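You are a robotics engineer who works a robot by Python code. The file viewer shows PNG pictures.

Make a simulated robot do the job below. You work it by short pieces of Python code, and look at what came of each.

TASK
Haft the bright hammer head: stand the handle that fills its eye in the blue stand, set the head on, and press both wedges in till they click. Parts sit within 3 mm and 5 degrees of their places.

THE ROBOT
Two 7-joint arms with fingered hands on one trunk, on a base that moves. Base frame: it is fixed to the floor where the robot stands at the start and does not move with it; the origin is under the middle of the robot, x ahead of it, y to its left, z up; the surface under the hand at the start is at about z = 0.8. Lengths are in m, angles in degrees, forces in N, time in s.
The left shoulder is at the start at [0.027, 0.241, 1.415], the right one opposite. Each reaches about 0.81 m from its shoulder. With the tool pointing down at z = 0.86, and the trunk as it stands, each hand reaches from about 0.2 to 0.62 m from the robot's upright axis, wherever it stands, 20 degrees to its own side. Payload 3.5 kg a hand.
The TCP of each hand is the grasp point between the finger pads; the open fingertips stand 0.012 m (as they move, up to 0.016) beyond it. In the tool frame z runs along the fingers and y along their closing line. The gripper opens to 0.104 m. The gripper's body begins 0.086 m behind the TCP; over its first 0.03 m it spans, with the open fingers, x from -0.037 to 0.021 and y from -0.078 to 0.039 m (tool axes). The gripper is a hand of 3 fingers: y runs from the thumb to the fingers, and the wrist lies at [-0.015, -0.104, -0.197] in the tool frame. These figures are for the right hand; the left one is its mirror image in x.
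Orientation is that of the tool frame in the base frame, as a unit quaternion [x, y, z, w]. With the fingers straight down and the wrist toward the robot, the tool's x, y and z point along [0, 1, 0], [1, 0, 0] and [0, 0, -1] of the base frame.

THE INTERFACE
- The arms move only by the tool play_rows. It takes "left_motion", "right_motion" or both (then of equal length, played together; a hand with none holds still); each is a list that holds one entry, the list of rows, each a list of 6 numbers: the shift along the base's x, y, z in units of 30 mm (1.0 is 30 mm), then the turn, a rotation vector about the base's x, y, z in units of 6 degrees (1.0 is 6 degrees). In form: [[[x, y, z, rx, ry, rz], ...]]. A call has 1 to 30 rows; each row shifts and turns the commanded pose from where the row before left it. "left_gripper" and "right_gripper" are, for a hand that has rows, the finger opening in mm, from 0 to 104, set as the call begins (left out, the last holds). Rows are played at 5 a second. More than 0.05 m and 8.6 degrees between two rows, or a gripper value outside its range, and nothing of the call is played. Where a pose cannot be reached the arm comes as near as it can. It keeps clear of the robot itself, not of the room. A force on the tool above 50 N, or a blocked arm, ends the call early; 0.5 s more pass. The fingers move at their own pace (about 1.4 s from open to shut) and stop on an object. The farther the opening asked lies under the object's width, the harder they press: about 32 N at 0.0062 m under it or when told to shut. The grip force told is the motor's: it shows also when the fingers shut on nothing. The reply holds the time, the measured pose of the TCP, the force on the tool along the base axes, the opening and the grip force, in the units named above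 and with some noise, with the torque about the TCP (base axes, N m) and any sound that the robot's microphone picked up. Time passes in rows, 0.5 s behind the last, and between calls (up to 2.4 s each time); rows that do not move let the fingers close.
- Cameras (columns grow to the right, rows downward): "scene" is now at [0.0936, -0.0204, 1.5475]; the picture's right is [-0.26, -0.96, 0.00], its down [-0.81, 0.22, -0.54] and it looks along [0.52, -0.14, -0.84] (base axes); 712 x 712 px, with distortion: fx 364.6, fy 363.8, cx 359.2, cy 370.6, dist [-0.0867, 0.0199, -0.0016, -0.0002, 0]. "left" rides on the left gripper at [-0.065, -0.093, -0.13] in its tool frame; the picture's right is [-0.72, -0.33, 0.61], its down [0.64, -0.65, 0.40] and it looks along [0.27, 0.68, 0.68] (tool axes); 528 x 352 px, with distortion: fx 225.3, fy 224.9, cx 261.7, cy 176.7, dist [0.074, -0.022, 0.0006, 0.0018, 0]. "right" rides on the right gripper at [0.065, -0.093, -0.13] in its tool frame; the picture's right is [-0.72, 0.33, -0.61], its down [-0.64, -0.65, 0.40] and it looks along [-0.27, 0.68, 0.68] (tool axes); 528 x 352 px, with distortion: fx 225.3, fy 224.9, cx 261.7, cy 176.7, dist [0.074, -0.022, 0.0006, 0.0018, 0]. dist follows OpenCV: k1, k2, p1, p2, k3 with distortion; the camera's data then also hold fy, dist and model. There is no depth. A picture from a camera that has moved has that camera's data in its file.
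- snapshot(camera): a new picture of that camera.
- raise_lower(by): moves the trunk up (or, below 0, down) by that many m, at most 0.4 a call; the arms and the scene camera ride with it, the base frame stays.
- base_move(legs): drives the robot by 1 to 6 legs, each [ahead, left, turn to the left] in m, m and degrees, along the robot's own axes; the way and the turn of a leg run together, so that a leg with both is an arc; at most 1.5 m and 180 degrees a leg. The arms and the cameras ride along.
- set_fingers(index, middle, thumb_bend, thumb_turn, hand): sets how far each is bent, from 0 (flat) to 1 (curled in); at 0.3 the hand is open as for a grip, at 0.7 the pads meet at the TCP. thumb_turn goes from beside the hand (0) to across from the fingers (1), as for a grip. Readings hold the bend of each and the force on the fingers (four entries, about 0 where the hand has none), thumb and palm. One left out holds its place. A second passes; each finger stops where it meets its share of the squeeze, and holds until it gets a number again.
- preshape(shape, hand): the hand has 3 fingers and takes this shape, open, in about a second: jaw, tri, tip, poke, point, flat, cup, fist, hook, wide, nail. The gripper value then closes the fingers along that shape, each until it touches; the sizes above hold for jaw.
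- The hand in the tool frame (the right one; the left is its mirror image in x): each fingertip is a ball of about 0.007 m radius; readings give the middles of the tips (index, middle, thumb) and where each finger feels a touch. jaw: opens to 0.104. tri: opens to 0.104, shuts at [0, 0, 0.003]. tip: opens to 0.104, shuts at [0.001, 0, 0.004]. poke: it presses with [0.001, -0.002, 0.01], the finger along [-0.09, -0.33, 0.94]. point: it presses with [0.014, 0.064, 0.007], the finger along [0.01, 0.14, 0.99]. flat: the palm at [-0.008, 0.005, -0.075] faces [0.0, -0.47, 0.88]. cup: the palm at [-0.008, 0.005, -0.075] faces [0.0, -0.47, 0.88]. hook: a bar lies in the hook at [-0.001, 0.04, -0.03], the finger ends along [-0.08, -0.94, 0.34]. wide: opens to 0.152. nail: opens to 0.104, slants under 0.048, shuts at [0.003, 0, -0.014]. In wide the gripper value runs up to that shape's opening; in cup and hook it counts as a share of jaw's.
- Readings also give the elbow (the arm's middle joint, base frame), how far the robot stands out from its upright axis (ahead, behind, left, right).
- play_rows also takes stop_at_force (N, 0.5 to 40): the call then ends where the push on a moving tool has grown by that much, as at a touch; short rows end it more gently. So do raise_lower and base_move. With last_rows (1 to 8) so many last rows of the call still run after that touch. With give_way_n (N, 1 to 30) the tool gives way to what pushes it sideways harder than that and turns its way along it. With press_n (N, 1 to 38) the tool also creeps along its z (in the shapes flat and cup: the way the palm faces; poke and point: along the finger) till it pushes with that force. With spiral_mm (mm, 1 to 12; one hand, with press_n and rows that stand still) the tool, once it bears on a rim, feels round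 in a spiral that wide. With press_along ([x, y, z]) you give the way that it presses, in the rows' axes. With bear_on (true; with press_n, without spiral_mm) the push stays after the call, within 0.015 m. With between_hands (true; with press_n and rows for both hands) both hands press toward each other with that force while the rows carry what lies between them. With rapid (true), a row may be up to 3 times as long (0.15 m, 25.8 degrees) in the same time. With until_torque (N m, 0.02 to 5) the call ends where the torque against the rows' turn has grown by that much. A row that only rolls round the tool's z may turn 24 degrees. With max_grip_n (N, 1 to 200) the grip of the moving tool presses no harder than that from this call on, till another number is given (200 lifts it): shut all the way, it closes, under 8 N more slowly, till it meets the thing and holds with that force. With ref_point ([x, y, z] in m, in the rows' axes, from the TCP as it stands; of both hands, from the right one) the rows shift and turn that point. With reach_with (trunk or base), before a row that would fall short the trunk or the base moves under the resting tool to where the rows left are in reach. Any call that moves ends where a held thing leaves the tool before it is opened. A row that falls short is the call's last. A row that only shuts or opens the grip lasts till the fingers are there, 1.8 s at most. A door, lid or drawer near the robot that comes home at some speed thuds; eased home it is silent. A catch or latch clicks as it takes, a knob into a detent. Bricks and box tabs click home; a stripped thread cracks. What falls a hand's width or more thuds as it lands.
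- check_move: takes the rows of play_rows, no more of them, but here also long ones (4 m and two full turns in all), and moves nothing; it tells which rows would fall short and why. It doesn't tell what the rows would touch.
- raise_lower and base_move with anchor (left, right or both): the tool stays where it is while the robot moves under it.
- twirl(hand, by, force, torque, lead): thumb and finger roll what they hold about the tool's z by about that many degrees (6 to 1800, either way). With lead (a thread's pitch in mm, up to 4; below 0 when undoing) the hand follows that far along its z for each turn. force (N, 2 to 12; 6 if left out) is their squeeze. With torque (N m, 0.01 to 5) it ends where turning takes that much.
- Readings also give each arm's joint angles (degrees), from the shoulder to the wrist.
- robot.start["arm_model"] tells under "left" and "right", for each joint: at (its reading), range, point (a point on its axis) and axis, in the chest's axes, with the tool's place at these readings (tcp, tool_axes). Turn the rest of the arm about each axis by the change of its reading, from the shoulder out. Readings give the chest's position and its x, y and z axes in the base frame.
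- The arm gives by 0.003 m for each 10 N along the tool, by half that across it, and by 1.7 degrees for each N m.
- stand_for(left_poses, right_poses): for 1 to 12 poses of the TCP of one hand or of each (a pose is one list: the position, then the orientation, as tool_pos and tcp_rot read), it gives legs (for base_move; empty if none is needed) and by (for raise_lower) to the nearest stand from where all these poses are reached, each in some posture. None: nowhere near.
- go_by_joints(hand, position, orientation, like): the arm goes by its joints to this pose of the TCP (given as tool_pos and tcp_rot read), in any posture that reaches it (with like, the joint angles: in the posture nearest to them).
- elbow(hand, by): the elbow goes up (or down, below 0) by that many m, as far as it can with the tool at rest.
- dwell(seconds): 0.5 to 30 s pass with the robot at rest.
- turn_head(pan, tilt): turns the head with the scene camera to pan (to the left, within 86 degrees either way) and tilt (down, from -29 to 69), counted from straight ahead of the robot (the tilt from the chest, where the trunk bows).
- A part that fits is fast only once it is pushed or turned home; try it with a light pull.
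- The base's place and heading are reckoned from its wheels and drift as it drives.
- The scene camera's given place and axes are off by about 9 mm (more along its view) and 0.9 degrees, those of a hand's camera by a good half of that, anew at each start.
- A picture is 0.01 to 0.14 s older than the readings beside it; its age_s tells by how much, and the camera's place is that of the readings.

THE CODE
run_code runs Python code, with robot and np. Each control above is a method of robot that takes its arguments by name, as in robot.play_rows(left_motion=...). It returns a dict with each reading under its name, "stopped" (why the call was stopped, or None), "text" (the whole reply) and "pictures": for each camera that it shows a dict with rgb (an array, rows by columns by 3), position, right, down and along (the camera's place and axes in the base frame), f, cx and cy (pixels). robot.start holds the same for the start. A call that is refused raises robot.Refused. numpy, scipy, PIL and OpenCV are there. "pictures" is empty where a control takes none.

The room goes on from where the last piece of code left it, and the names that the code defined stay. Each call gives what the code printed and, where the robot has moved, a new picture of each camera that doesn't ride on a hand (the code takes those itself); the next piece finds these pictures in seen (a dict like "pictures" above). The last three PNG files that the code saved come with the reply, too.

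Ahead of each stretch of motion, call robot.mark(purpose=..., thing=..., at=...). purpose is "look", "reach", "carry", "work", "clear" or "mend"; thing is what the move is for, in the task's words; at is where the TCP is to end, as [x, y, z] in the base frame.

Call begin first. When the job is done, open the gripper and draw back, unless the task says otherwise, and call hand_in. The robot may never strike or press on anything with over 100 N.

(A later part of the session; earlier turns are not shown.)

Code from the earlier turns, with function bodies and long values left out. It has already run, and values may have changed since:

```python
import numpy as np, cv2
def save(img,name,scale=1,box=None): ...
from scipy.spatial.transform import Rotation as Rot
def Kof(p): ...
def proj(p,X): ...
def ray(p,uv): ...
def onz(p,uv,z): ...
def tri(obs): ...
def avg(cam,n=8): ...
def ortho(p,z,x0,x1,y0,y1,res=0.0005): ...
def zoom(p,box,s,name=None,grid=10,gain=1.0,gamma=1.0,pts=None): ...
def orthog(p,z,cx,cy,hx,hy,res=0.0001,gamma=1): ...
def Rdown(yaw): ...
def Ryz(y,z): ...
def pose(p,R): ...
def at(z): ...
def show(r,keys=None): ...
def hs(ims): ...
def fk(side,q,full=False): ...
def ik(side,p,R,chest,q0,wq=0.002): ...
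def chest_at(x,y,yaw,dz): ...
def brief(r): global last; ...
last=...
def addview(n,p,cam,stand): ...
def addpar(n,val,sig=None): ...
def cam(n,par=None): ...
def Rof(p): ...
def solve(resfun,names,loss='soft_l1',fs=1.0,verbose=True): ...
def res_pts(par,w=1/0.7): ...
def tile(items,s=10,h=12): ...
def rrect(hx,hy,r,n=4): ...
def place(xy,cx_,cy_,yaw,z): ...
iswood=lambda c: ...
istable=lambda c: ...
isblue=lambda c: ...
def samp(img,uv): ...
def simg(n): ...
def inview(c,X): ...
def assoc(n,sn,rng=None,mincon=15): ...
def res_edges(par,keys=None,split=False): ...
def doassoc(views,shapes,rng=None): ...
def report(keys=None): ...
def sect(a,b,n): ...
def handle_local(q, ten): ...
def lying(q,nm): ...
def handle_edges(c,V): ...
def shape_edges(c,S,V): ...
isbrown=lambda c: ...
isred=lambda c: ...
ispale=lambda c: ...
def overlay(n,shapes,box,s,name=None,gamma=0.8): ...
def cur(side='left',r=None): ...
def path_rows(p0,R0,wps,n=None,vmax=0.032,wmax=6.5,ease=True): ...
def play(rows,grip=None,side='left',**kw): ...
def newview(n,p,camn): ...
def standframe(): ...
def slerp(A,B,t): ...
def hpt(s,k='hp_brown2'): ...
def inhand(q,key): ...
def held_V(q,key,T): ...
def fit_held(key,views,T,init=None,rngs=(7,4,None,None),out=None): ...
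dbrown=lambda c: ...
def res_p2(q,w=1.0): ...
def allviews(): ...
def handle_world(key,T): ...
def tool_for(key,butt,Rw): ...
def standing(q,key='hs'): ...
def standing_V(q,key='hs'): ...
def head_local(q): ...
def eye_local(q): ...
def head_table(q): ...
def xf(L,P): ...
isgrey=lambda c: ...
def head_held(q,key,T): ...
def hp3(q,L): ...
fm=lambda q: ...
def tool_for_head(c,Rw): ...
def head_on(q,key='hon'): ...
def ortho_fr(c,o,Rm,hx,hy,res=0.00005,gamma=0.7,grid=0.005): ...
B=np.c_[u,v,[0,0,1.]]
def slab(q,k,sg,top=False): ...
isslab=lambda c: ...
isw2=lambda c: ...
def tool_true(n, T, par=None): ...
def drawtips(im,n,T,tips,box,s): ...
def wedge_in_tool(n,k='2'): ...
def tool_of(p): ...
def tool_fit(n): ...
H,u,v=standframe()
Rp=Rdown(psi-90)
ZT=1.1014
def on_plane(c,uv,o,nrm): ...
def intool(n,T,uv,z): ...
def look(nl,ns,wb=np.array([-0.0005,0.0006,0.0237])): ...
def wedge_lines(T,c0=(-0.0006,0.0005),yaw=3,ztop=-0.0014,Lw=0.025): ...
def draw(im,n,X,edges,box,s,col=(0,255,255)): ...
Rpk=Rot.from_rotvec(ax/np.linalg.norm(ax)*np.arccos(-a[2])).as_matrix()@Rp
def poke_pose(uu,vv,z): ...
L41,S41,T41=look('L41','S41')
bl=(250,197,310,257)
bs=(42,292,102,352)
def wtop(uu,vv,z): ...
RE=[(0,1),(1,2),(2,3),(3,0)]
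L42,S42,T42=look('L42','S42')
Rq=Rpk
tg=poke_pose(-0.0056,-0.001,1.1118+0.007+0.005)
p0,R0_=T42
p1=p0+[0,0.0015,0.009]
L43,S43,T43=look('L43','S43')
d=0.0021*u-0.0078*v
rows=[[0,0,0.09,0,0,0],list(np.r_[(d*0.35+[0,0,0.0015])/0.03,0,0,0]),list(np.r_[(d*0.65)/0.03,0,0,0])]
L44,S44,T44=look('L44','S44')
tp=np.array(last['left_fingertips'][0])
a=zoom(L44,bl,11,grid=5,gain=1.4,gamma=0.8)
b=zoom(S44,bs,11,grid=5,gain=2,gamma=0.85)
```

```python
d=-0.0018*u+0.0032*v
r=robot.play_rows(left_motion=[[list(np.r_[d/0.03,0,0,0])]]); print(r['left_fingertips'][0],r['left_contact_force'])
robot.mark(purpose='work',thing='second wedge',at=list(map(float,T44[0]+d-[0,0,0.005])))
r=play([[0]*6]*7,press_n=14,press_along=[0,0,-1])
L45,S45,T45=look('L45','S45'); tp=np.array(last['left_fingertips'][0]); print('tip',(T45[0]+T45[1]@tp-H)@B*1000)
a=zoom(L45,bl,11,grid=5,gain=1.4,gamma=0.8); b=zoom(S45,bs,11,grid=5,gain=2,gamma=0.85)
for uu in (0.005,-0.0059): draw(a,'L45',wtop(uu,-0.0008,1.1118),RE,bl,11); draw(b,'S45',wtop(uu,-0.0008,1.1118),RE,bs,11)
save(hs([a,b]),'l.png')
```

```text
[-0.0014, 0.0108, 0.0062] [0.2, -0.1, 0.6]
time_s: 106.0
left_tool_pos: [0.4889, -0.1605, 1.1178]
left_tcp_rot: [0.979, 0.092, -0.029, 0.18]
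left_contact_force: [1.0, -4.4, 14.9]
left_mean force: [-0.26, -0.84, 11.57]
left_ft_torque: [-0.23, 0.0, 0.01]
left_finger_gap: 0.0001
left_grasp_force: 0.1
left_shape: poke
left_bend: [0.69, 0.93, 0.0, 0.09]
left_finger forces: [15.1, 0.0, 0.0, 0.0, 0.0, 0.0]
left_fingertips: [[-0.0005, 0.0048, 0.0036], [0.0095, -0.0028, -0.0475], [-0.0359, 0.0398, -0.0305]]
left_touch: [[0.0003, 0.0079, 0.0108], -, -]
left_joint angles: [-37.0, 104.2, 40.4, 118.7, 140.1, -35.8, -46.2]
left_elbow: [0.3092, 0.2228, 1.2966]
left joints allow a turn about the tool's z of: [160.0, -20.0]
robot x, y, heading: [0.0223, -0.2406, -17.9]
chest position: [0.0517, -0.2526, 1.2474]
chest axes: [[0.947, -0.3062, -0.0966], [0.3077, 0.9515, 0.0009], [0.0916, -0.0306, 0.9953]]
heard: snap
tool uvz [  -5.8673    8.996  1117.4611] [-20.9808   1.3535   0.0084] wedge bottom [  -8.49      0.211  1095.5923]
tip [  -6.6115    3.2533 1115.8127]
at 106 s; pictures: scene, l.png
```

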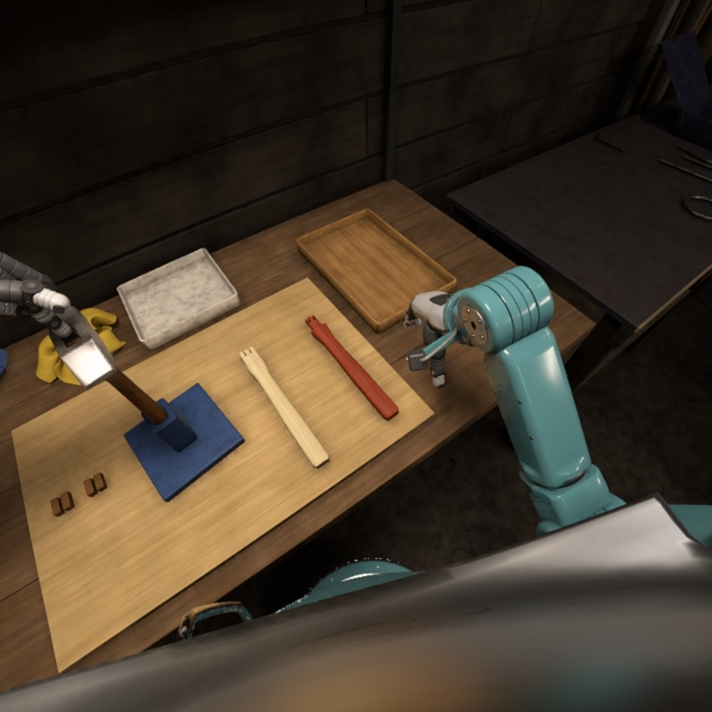

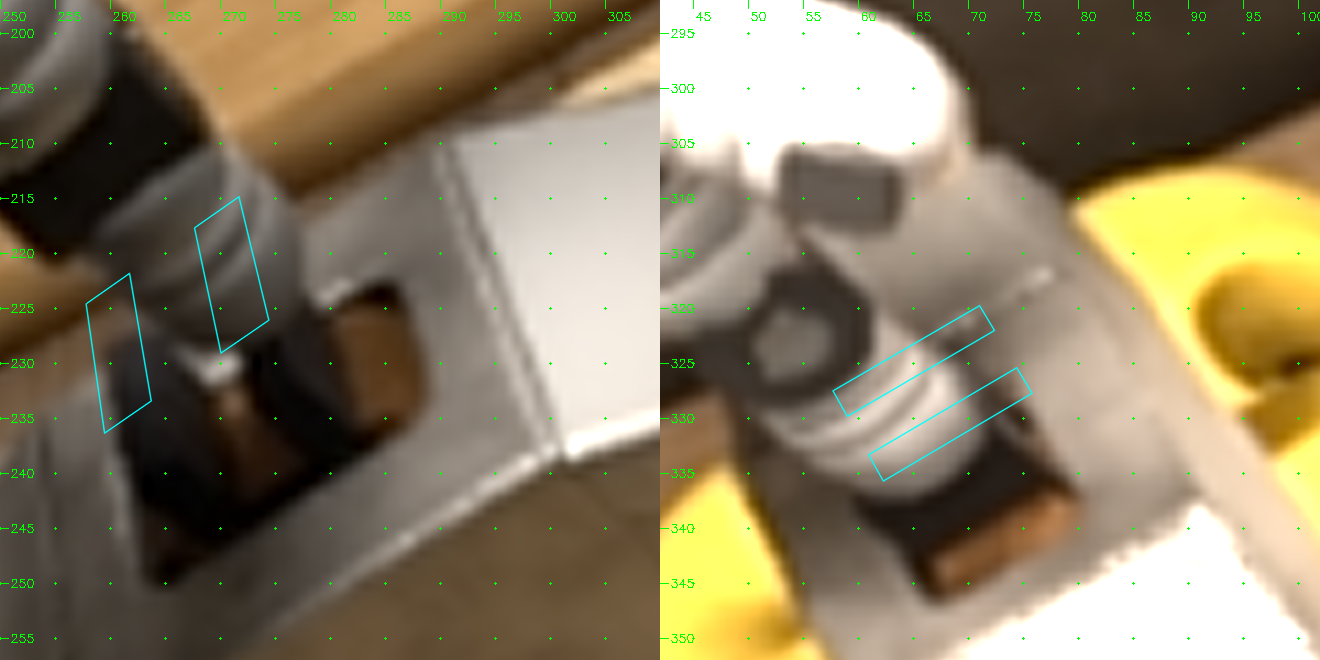

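```python
p0,R0_=T45
tg=H-0.005*u-0.0003*v+[0,0,1.148]
robot.mark(purpose='clear',thing='second wedge',at=list(map(float,tg)))
rows=[[0,0.01,0.07,0,0,0],[0,0.02,0.12,0,0,0],[0,0.02,0.2,0,0,0]]
p1=p0+[0,0.0015,0.0117]+0.002*v-[0,0,0.005]
rows+=path_rows(p1,Rot.from_rotvec(u*np.radians(0.9)).as_matrix()@R0_,[(tg,Rp)],n=5)
r=play(rows)
robot.mark(purpose='reach',thing='second wedge',at=[float(tg[0]),float(tg[1]),1.1145])
r=robot.preshape(shape='tip',hand='left'); brief(r)
L46,S46,T46=look('L46','S46')
save(hs([zoom(L46,(255,190,345,280),7.5,gamma=0.6),zoom(S46,(35,290,125,380),7.5,gamma=0.6)]),'l.png')
save(np.vstack([hs([ortho_fr(cam(n),H+[0,0,z],B,0.016,0.018,0.00006,gamma=0.45) for n in ('L46','S46')]) for z in (ZT,1.1112)]),'a.png')
```

```text
time_s: 108.2
left_tool_pos: [0.4932, -0.1691, 1.1462]
left_tcp_rot: [0.996, 0.093, -0.004, 0.0]
left_contact_force: [0.4, 0.5, -0.4]
left_ft_torque: [0.03, 0.01, -0.04]
left_finger_gap: 0.0001
left_grasp_force: 0.1
left_shape: poke
left_bend: [0.67, 0.93, 0.0, 0.1]
left_finger forces: [0.0, 0.0, 0.0, 0.0, 0.0, 0.1]
left_fingertips: [[-0.0014, 0.0065, 0.0049], [0.0095, -0.0028, -0.0475], [-0.0359, 0.0398, -0.0305]]
left_joint angles: [-27.2, 124.2, 38.0, 115.3, 132.2, -44.2, -26.6]
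left_elbow: [0.3332, 0.1635, 1.388]
left joints allow a turn about the tool's z of: [110.0, -130.0]
robot x, y, heading: [0.0223, -0.2406, -17.9]
chest position: [0.0522, -0.2513, 1.2466]
chest axes: [[0.947, -0.3061, -0.0973], [0.3076, 0.9515, 0.0], [0.0926, -0.0299, 0.9953]]
time_s: 109.1
left_tool_pos: [0.4931, -0.1691, 1.1462]
left_tcp_rot: [0.996, 0.093, -0.004, 0.001]
left_contact_force: [0.0, 0.2, -0.2]
left_ft_torque: [0.01, -0.03, 0.03]
left_finger_gap: 0.0378
left_grasp_force: 0.0
left_shape: tip
left_bend: [0.31, 0.93, 0.09, 0.48]
left_finger forces: [0.0, 0.1, 0.0, 0.0, 0.0, 0.0]
left_fingertips: [[0.0003, 0.0582, 0.0016], [0.0095, -0.0028, -0.0475], [-0.0507, 0.003, -0.008]]
left_joint angles: [-27.2, 124.1, 38.0, 115.3, 132.2, -44.2, -26.7]
left_elbow: [0.3332, 0.1635, 1.388]
robot x, y, heading: [0.0223, -0.2406, -17.9]
chest position: [0.0521, -0.2513, 1.2467]
chest axes: [[0.947, -0.3062, -0.0972], [0.3076, 0.9515, 0.0], [0.0924, -0.0299, 0.9953]]
tool uvz [  -3.2246   -1.2031 1146.1351] [-0.0259  0.3928 -0.23  ] wedge bottom [  -3.8886   -1.7807 1122.4386]
at 114 s; pictures: scene, l.png, a.png
```

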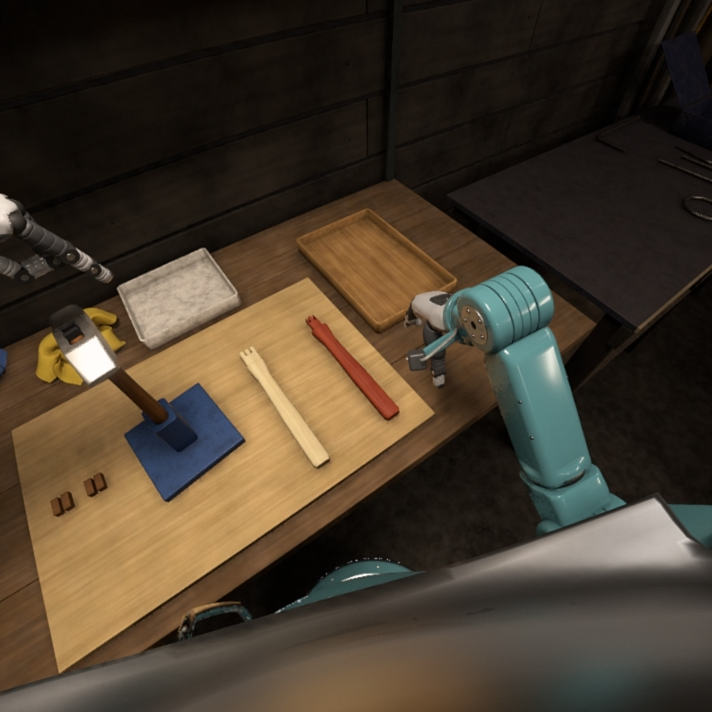

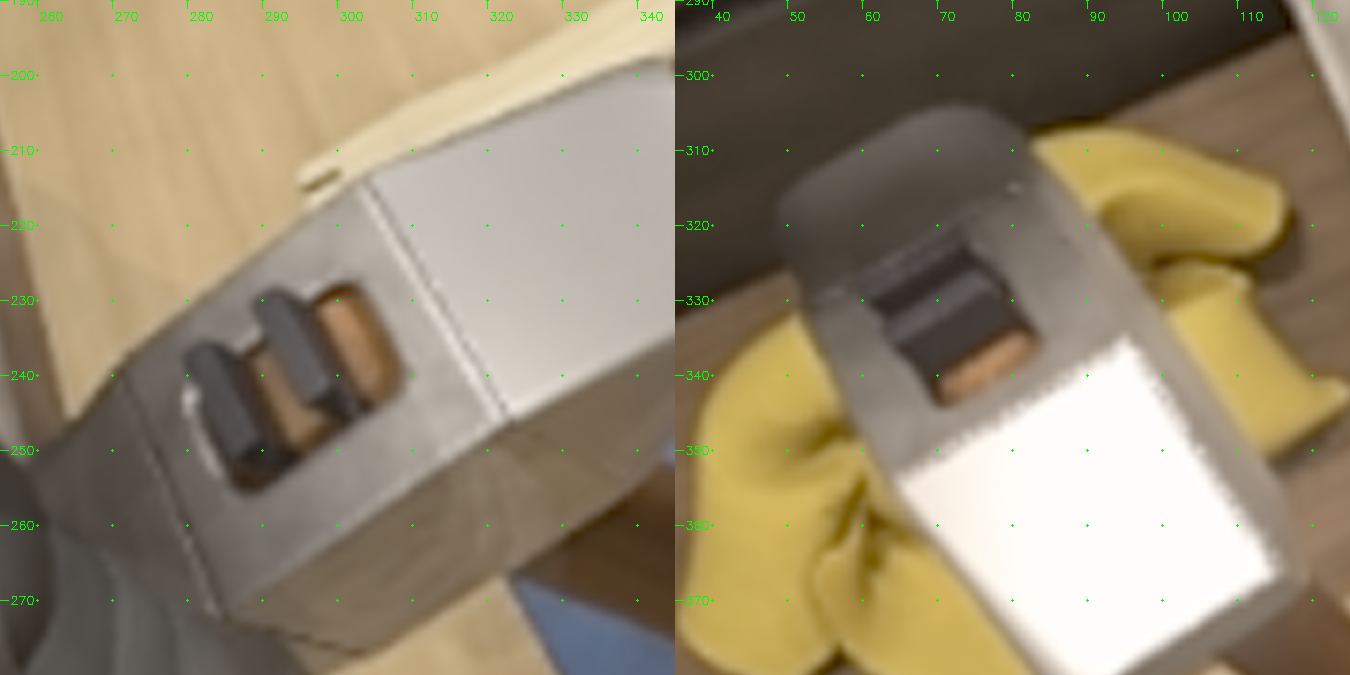

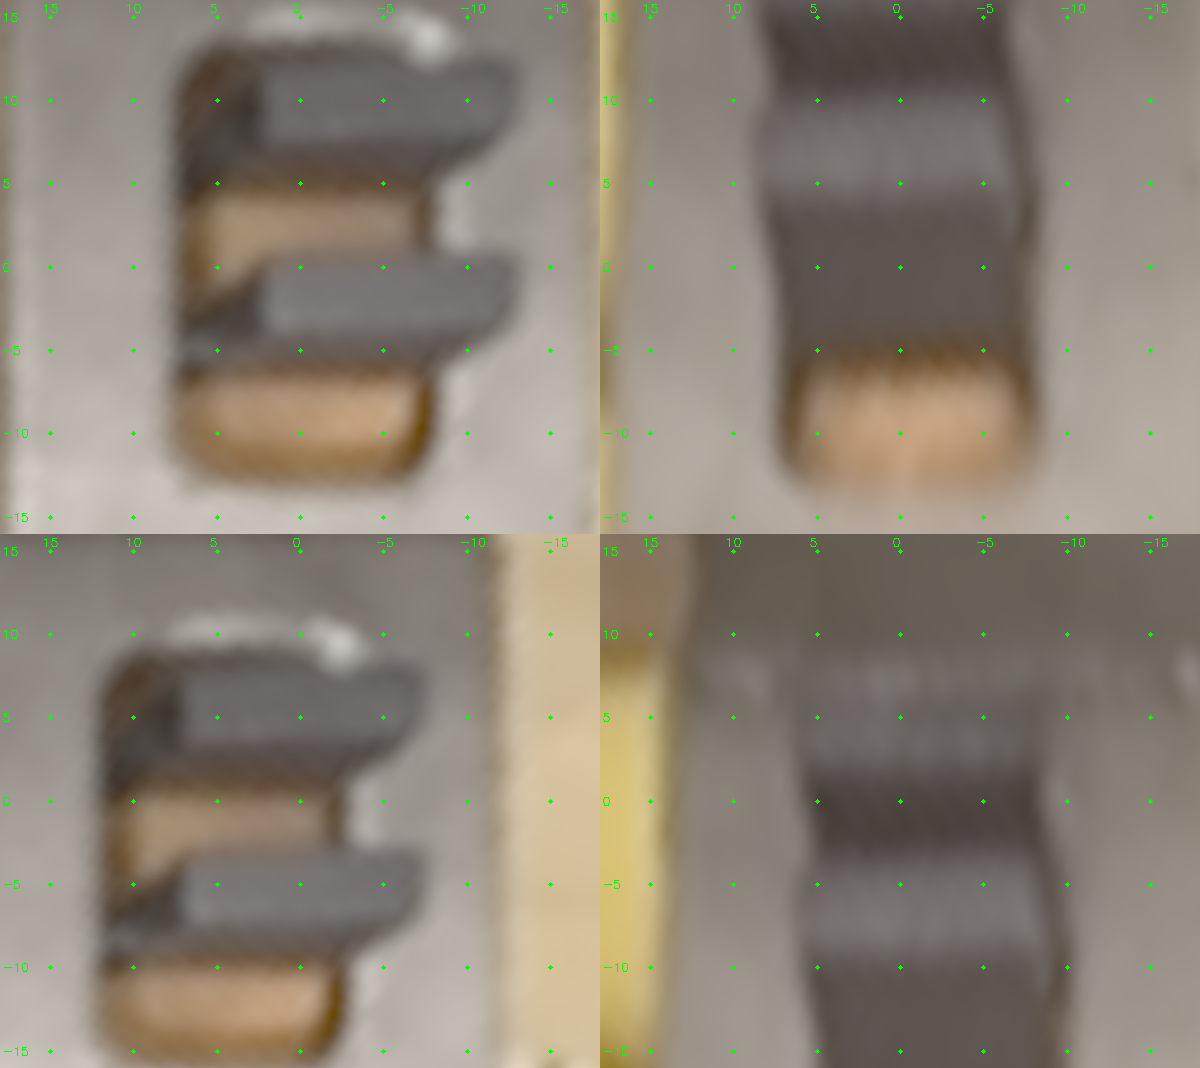

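```python
tg=H-0.0050*u-0.0002*v+[0,0,1.1140]
p0,R0_=T46; pm=np.array([tg[0],tg[1],1.130])
rows=path_rows(p0,R0_,[(pm,Rp)],n=5,ease=False)+path_rows(pm,Rp,[(tg+[0,0,0.003],Rp)],n=3,ease=False)+[[0,0,-0.05,0,0,0]]*2
r=play(rows,grip=25,stop_at_force=3,max_grip_n=6)
L47,S47,T47=look('L47','S47')
save(hs([zoom(L47,(245,195,305,255),11,gamma=0.6,grid=5),zoom(S47,(45,305,105,365),11,gamma=0.6,grid=5)]),'l.png')
```

```text
time_s: 118.9
left_tool_pos: [0.4886, -0.1687, 1.1119]
left_tcp_rot: [0.995, 0.096, 0.0, -0.001]
left_contact_force: [0.6, 1.1, -0.8]
left_ft_torque: [0.0, 0.0, -0.01]
left_finger_gap: 0.025
left_grasp_force: 0.1
left_shape: tip
left_bend: [0.6, 0.93, 0.61, 1.0]
left_finger forces: [0.0, 0.1, 0.0, 0.0, 0.0, 0.1]
left_fingertips: [[-0.0002, 0.0194, 0.0038], [0.0085, -0.0047, -0.0471], [0.0005, -0.0197, 0.0037]]
left_joint angles: [-29.3, 123.5, 35.0, 118.5, 127.7, -38.8, -25.4]
left_elbow: [0.3374, 0.166, 1.3774]
left joints allow a turn about the tool's z of: [110.0, -30.0]
robot x, y, heading: [0.0223, -0.2406, -17.9]
chest position: [0.0521, -0.2513, 1.2467]
chest axes: [[0.947, -0.3061, -0.0971], [0.3076, 0.9515, 0.0], [0.0924, -0.0299, 0.9953]]
tool uvz [  -6.5249    1.4705 1112.727 ] [0.1005 0.0525 0.0563] wedge bottom [  -7.0379    0.915  1089.0262]
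at 119 s; pictures: scene, l.png
```

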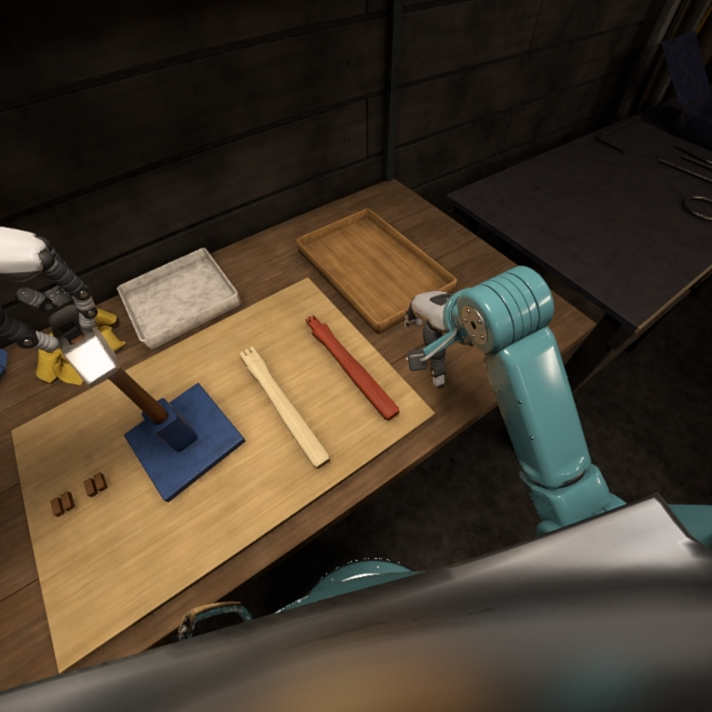

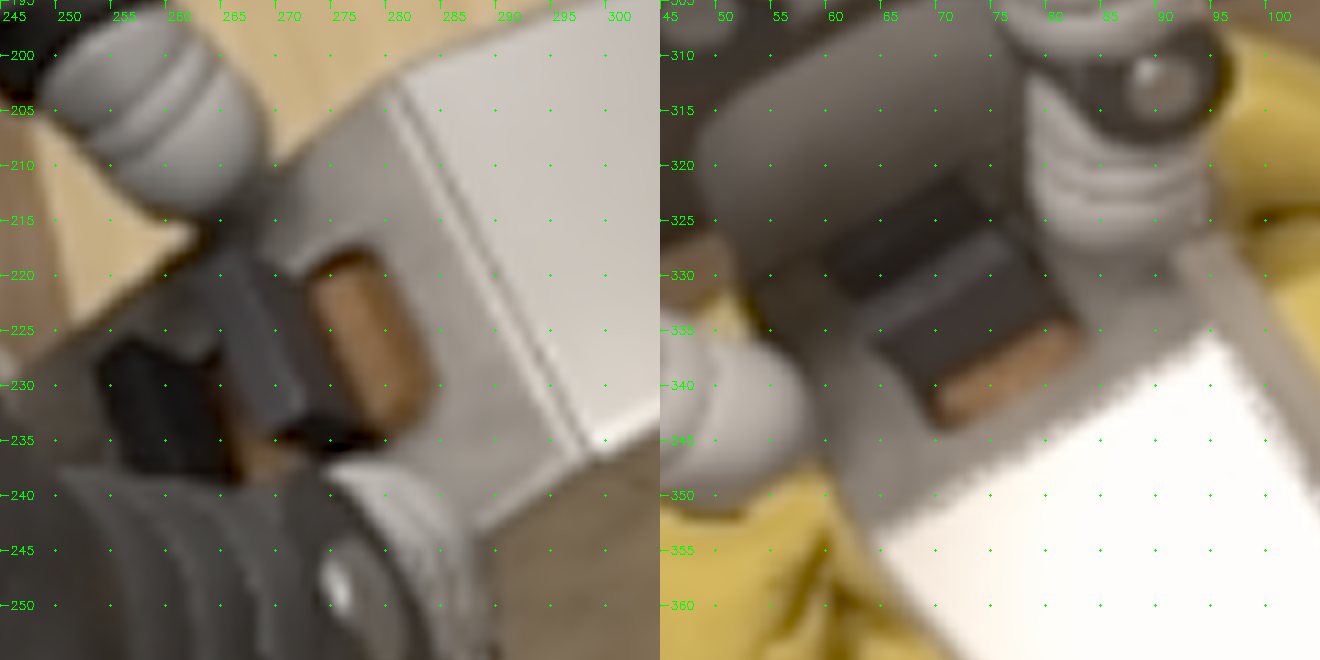

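```python
robot.mark(purpose='work',thing='second wedge',at=list(map(float,H-0.005*u+[0,0,1.1165])))
d=0.0013*u-0.0014*v+[0,0,0.0008]
r=robot.play_rows(left_motion=[[list(np.r_[d/0.03,0,0,0])]])
r=play([[0]*6]*4,grip=0,max_grip_n=6)
ff=r['left_finger forces']
if ff[0]>3 and ff[4]>3:
    r=play([[0,0,0.034,0,0,0]]*3+[[0]*6]*3)
L48,S48,T48=look('L48','S48')
save(hs([zoom(L48,(245,195,305,255),11,gamma=0.6,grid=5),zoom(S48,(45,305,105,365),11,gamma=0.6,grid=5)]),'l.png')
```

```text
time_s: 121.4
left_tool_pos: [0.4909, -0.1688, 1.1136]
left_tcp_rot: [0.995, 0.096, 0.0, -0.001]
left_contact_force: [0.5, 0.5, -0.7]
left_mean force: [-0.16, 0.72, 0.06]
left_ft_torque: [0.04, 0.0, -0.04]
left_finger_gap: 0.0132
left_grasp_force: 5.9
left_shape: tip
left_bend: [0.66, 0.99, 0.66, 1.0]
left_finger forces: [4.5, 0.0, 0.0, 0.0, 5.5, 0.1]
left_fingertips: [[-0.0015, 0.0131, 0.0028], [0.009, -0.0027, -0.0562], [-0.0001, -0.0125, 0.0029]]
left_touch: [[-0.0014, 0.0076, 0.0025], -, [-0.0007, -0.0075, 0.0042]]
left_joint angles: [-29.7, 123.8, 35.3, 118.0, 128.0, -38.8, -25.7]
left_elbow: [0.3382, 0.1637, 1.3799]
left joints allow a turn about the tool's z of: [110.0, -30.0]
robot x, y, heading: [0.0223, -0.2406, -17.9]
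chest position: [0.0521, -0.2512, 1.2467]
chest axes: [[0.947, -0.3062, -0.0971], [0.3076, 0.9515, -0.0001], [0.0924, -0.0298, 0.9953]]
time_s: 123.1
left_tool_pos: [0.4908, -0.1702, 1.1182]
left_tcp_rot: [0.995, 0.096, 0.0, 0.0]
left_contact_force: [-0.1, 0.2, 2.6]
left_mean force: [0.3, 0.34, 2.33]
left_ft_torque: [0.03, -0.03, -0.01]
left_finger_gap: 0.0106
left_grasp_force: 6.1
left_shape: tip
left_bend: [0.7, 0.99, 0.66, 1.0]
left_finger forces: [2.1, 0.0, 0.0, 0.0, 2.1, 0.1]
left_fingertips: [[-0.0011, 0.0083, 0.0028], [0.0079, -0.0025, -0.0563], [-0.0007, -0.0068, 0.0007]]
left_touch: [[-0.0014, 0.0065, 0.0076], -, [0.0003, -0.0064, 0.0082]]
left_joint angles: [-29.2, 123.7, 35.7, 117.8, 128.5, -39.6, -25.7]
left_elbow: [0.3373, 0.1666, 1.3802]
left joints allow a turn about the tool's z of: [110.0, -30.0]
robot x, y, heading: [0.0223, -0.2406, -17.9]
chest position: [0.0518, -0.2514, 1.2467]
chest axes: [[0.947, -0.3062, -0.0969], [0.3076, 0.9515, 0.0001], [0.0922, -0.0299, 0.9953]]
tool uvz [  -5.1135   -0.7201 1118.7665] [ 0.0606 -0.0547  0.0983] wedge bottom [  -5.5856   -1.3005 1095.0655]
at 123 s; pictures: scene, l.png
```

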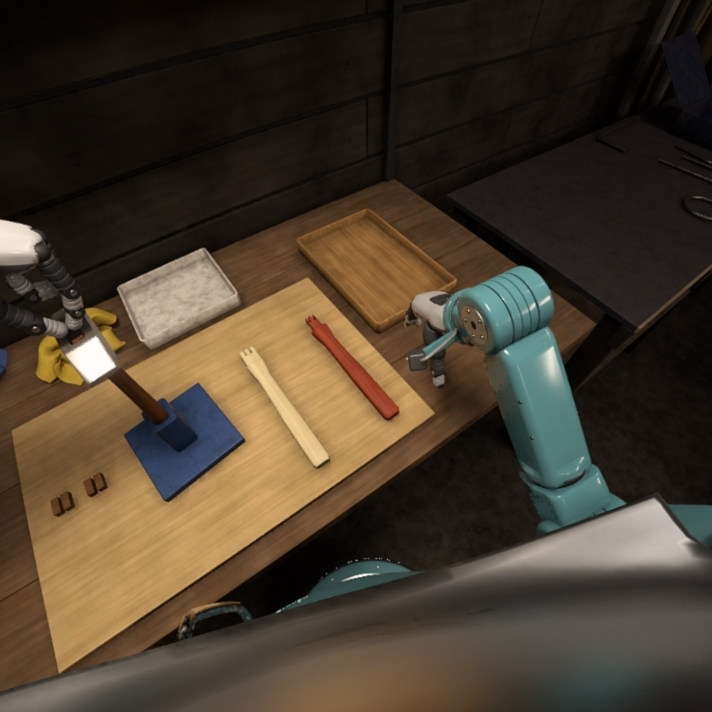

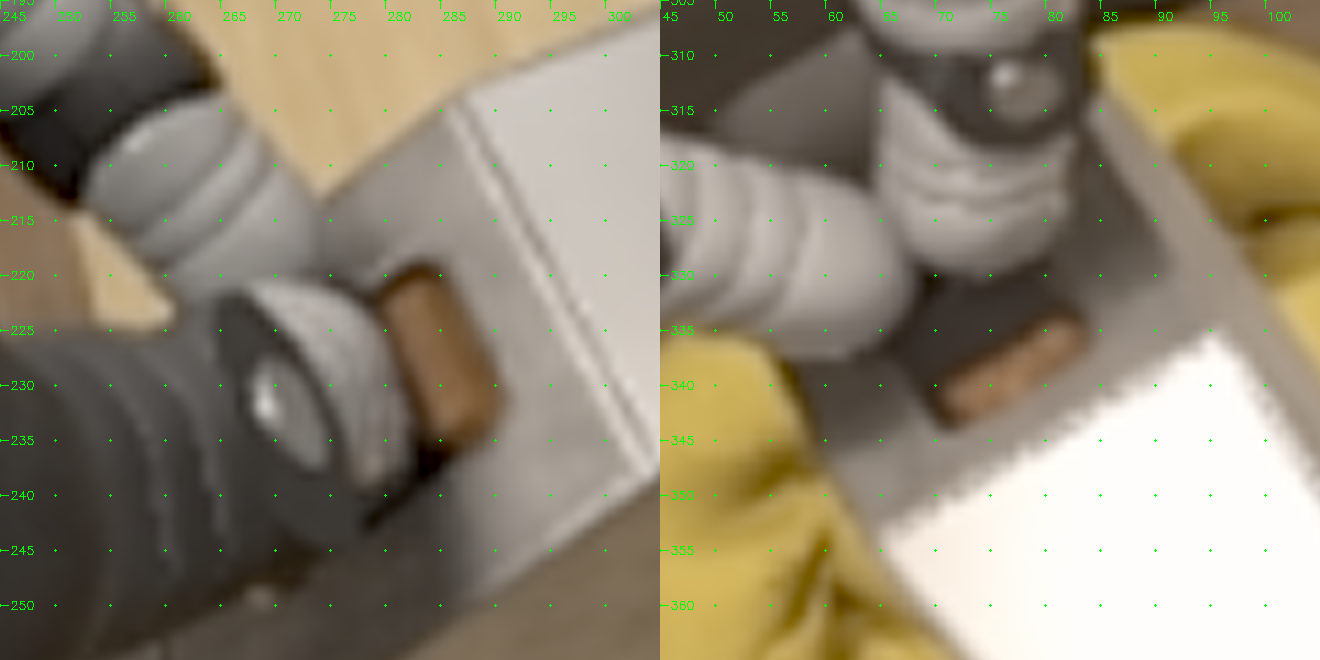

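```python
tg=H+0.0062*u-0.0003*v+[0,0,1.1138]
robot.mark(purpose='reach',thing='first wedge',at=list(map(float,tg)))
d=tg-T48[0]
rows=[[0]*6]+[list(np.r_[d*f_/0.03,0,0,0]) for f_ in (0.3,0.4,0.3)]
r=play(rows,grip=24,stop_at_force=4)
L49,S49,T49=look('L49','S49')
robot.mark(purpose='work',thing='first wedge',at=list(map(float,tg+[0,0,0.002])))
if r['stopped'] is None and abs((T49[0]-tg)@u)<0.002 and abs(T49[0][2]-tg[2])<0.002:
    r=play([[0]*6]*4,grip=0,max_grip_n=6)
    ff=r['left_finger forces']
    if ff[0]>3 and ff[4]>3:
        r=play([[0,0,0.025,0,0,0]]*2+[[0]*6]*2)
L50,S50,T50=look('L50','S50')
save(hs([zoom(L50,(245,195,305,255),11,gamma=0.6,grid=5),zoom(S50,(45,305,105,365),11,gamma=0.6,grid=5)]),'l.png')
```

```text
time_s: 125.0
left_tool_pos: [0.5023, -0.1668, 1.1118]
left_tcp_rot: [0.995, 0.096, -0.001, -0.001]
left_contact_force: [0.0, 0.6, -0.1]
left_ft_torque: [0.02, -0.01, 0.04]
left_finger_gap: 0.0241
left_grasp_force: 0.0
left_shape: tip
left_bend: [0.6, 0.93, 0.61, 1.0]
left_finger forces: [0.0, 0.0, 0.0, 0.1, 0.0, 0.0]
left_fingertips: [[0.0004, 0.0185, 0.0045], [0.0087, -0.003, -0.0474], [-0.0001, -0.0198, 0.0032]]
left_joint angles: [-31.5, 123.8, 36.3, 115.5, 129.1, -39.8, -28.0]
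left_elbow: [0.346, 0.1617, 1.3776]
left joints allow a turn about the tool's z of: [100.0, -30.0]
robot x, y, heading: [0.0223, -0.2406, -17.9]
chest position: [0.0522, -0.2514, 1.2467]
chest axes: [[0.947, -0.3061, -0.0973], [0.3076, 0.9515, 0.0001], [0.0925, -0.03, 0.9953]]
tool uvz [   6.0438    0.2482 1112.1207] [0.169  0.0047 0.0293] wedge bottom [   5.5552   -0.283  1088.4188]
time_s: 126.6
left_tool_pos: [0.5023, -0.1661, 1.1127]
left_tcp_rot: [0.995, 0.096, 0.0, 0.001]
left_contact_force: [-0.9, -0.7, 2.7]
left_mean force: [0.27, -0.64, 1.25]
left_ft_torque: [-0.1, -0.02, -0.02]
left_finger_gap: 0.0138
left_grasp_force: 5.9
left_shape: tip
left_bend: [0.64, 0.97, 0.64, 1.0]
left_finger forces: [6.3, 0.0, 0.1, 0.0, 5.0, 0.1]
left_fingertips: [[0.0004, 0.0138, 0.0036], [0.0087, -0.0033, -0.0552], [-0.0003, -0.0158, 0.0032]]
left_touch: [[-0.0004, 0.0149, 0.0123], -, [0.0001, -0.0101, 0.003]]
left_joint angles: [-31.5, 123.6, 36.4, 115.5, 129.1, -39.7, -28.0]
left_elbow: [0.3406, 0.1625, 1.3748]
left joints allow a turn about the tool's z of: [100.0, -30.0]
robot x, y, heading: [0.0223, -0.2406, -17.9]
chest position: [0.0519, -0.2514, 1.2467]
chest axes: [[0.947, -0.3062, -0.097], [0.3076, 0.9515, 0.0001], [0.0923, -0.03, 0.9953]]
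time_s: 127.7
left_tool_pos: [0.5021, -0.166, 1.1128]
left_tcp_rot: [0.995, 0.096, 0.0, 0.0]
left_contact_force: [0.3, 0.3, -0.1]
left_mean force: [-0.09, -0.25, 0.5]
left_ft_torque: [-0.06, -0.01, 0.01]
left_finger_gap: 0.0132
left_grasp_force: 5.9
left_shape: tip
left_bend: [0.66, 1.0, 0.64, 1.0]
left_finger forces: [5.3, 0.1, 0.0, 0.0, 4.4, 0.0]
left_fingertips: [[-0.001, 0.011, 0.0043], [0.0081, -0.0031, -0.0581], [0.0003, -0.0142, 0.0028]]
left_touch: [[-0.001, 0.0079, 0.0053], -, [0.0001, -0.0077, 0.0038]]
left_joint angles: [-31.4, 123.8, 36.4, 115.5, 129.1, -39.9, -27.9]
left_elbow: [0.3434, 0.1601, 1.3749]
left joints allow a turn about the tool's z of: [100.0, -30.0]
robot x, y, heading: [0.0223, -0.2405, -17.9]
chest position: [0.0521, -0.2513, 1.2467]
chest axes: [[0.947, -0.3061, -0.0972], [0.3076, 0.9515, 0.0], [0.0924, -0.0299, 0.9953]]
tool uvz [   6.4421    0.0952 1113.2812] [0.102  0.1038 0.0521] wedge bottom [   5.9084   -0.4557 1089.5807]
at 128 s; pictures: scene, l.png
```

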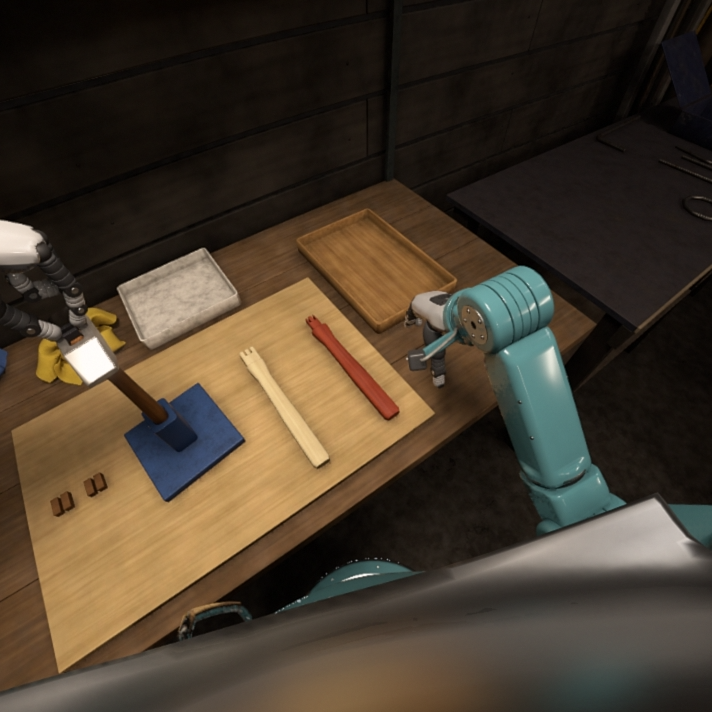

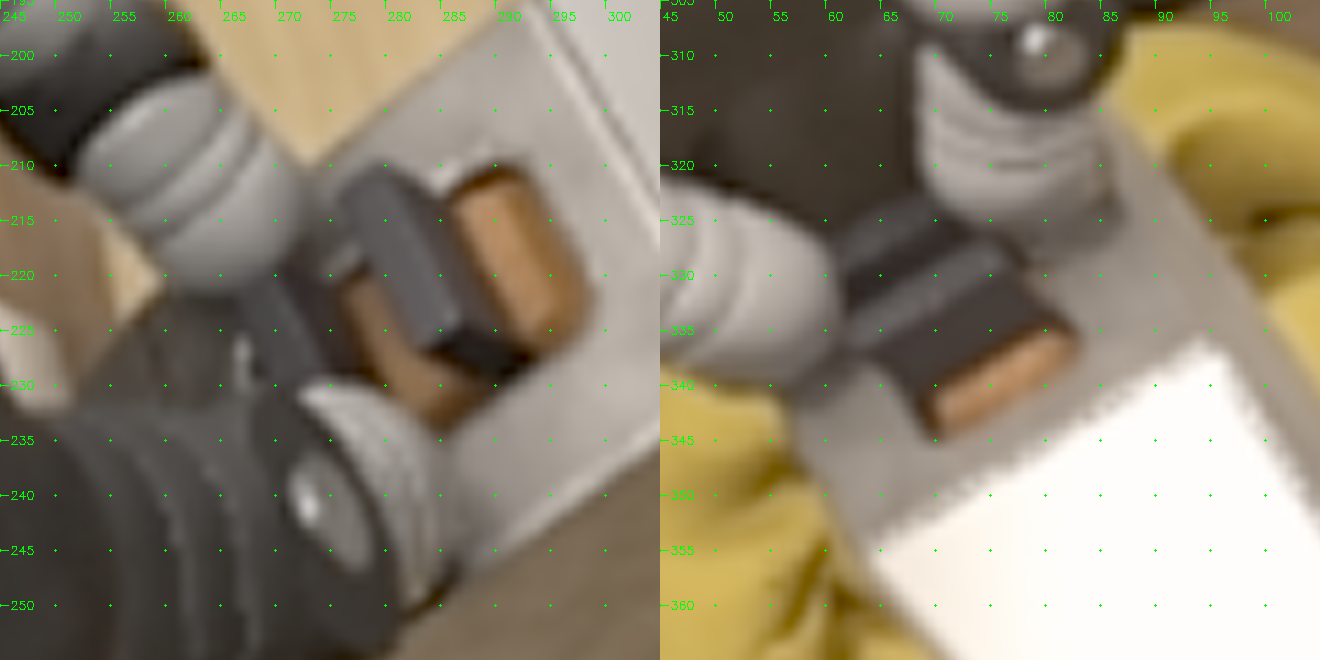

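```python
r=play([[0,0,0.045,0,0,0]]*3)
L51,S51,T51=look('L51','S51')
print('touch heights',[round(float((T51[0]+T51[1]@np.array(t))[2]),4) for t in r.get('left_touch',[]) if isinstance(t,(list,tuple,np.ndarray))] if not isinstance(r.get('left_touch'),str) else r['left_touch'])
save(hs([zoom(L51,(245,195,305,255),11,gamma=0.6,grid=5),zoom(S51,(45,305,105,365),11,gamma=0.6,grid=5)]),'l.png')
```

```text
time_s: 128.8
left_tool_pos: [0.5022, -0.1662, 1.1182]
left_tcp_rot: [0.995, 0.096, 0.001, 0.0]
left_contact_force: [0.0, 0.1, 2.6]
left_ft_torque: [0.0, -0.03, 0.03]
left_finger_gap: 0.0116
left_grasp_force: 6.4
left_shape: tip
left_bend: [0.71, 1.0, 0.65, 1.0]
left_finger forces: [1.1, 0.0, 0.1, 0.0, 1.3, 0.0]
left_fingertips: [[-0.0009, 0.0056, 0.0018], [0.0081, -0.0031, -0.0581], [-0.0018, -0.0086, 0.0011]]
left_touch: [[-0.0023, 0.005, 0.0085], -, [-0.0001, -0.0091, 0.0092]]
left_joint angles: [-30.8, 123.8, 36.7, 115.3, 129.5, -40.6, -27.8]
left_elbow: [0.341, 0.1635, 1.3809]
left joints allow a turn about the tool's z of: [100.0, -30.0]
robot x, y, heading: [0.0223, -0.2406, -17.9]
chest position: [0.0521, -0.2514, 1.2467]
chest axes: [[0.947, -0.3061, -0.0971], [0.3076, 0.9515, 0.0], [0.0924, -0.0299, 0.9953]]
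tool uvz [   5.7999   -0.5703 1119.1145] [ 0.1129 -0.0508  0.01  ] wedge bottom [   5.3294   -1.1284 1095.4128]
touch heights [1.1106, 1.1099]
at 129 s; pictures: scene, l.png
```

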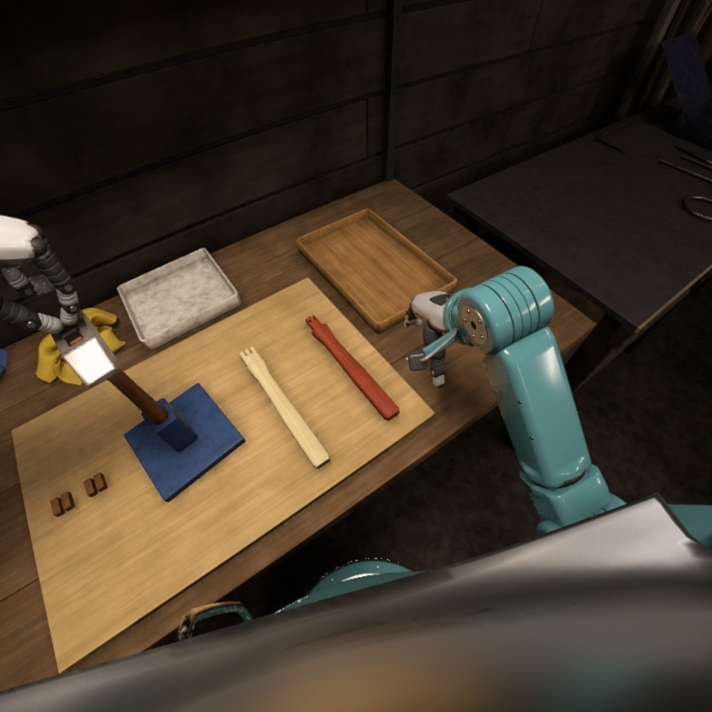

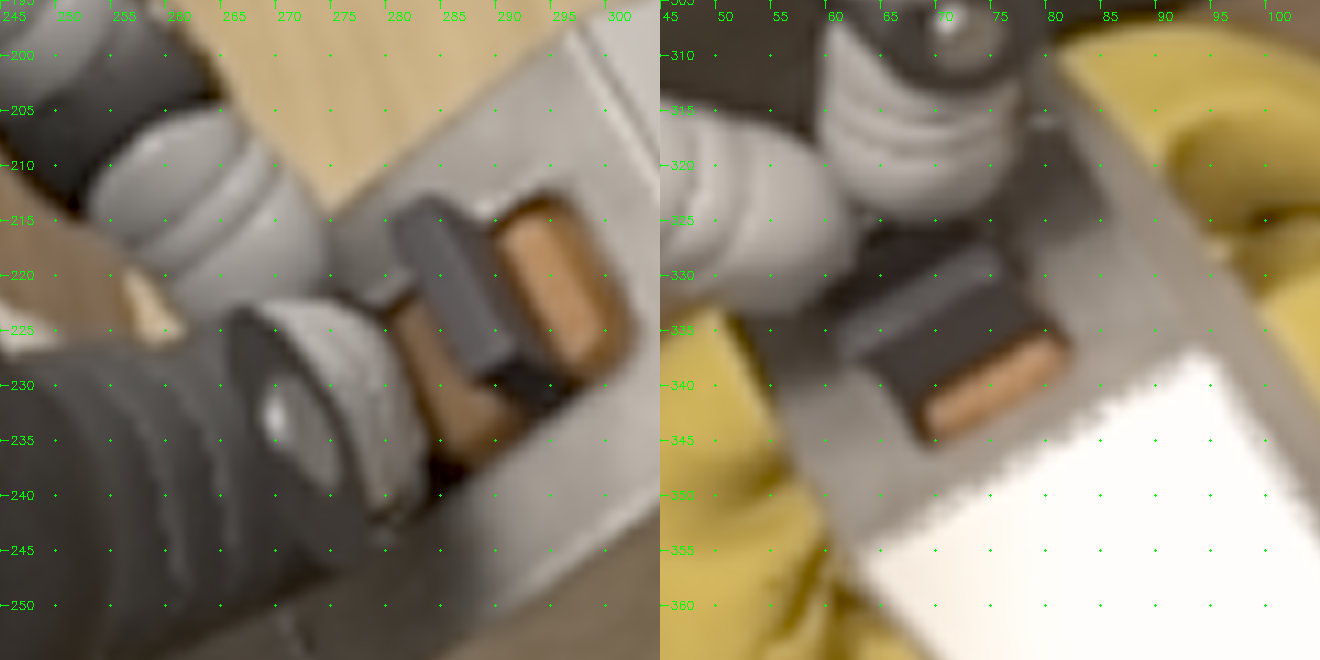

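```python
p0,R0_=T51; tg=np.array([0.475,-0.075,1.19])
rows=path_rows(p0,R0_,[(p0+[0,0,0.03],R0_),(tg,Rdown(-68))],n=8)
c=robot.check_move(left_motion=[rows]); print(c['text'])
robot.mark(purpose='clear',thing='hafted hammer',at=list(map(float,tg)))
r=play(rows,grip=104,max_grip_n=200)
L52,S52,T52=look('L52','S52')
save(hs([ortho_fr(cam(n),H+[0,0,ZT],B,0.024,0.021,0.00007,gamma=0.5) for n in ('L52','S52')]),'a.png')
save(L52['rgb'],'l.png',2)
overlay('S52',['hs','hon','plate'],(30,285,260,510),4.5,'r.png',gamma=0.7);
```

```text
every row is in reach
left fingertips at the last pose, as now bent (base frame): [[0.475, -0.082, 1.187], [0.481, -0.07, 1.247], [0.471, -0.068, 1.188]]
time_s: 131.1
left_tool_pos: [0.4736, -0.0761, 1.1889]
left_tcp_rot: [0.981, 0.192, -0.001, 0.001]
left_contact_force: [0.6, 0.3, -0.6]
left_ft_torque: [0.02, 0.03, 0.0]
left_finger_gap: 0.098
left_grasp_force: 0.2
left_shape: tip
left_bend: [0.3, 0.93, 0.34, 0.98]
left_finger forces: [0.0, 0.1, 0.0, 0.1, 0.0, 0.1]
left_fingertips: [[-0.0002, 0.0579, 0.002], [0.0087, -0.0028, -0.0474], [0.0, -0.0598, 0.0005]]
left_joint angles: [-2.8, 104.3, 29.1, 120.4, 121.7, -63.6, -14.3]
left_elbow: [0.2675, 0.2342, 1.3291]
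left joints allow a turn about the tool's z of: [160.0, -170.0]
robot x, y, heading: [0.0223, -0.2406, -17.9]
chest position: [0.0522, -0.2515, 1.2467]
chest axes: [[0.947, -0.3062, -0.0972], [0.3076, 0.9515, 0.0001], [0.0925, -0.03, 0.9953]]
tool uvz [  -5.002    94.7481 1188.6347] [-0.1554  0.0702 11.2293] wedge bottom [  -5.4104   94.001  1164.9372]
at 131 s; pictures: scene, a.png, l.png, r.png
```

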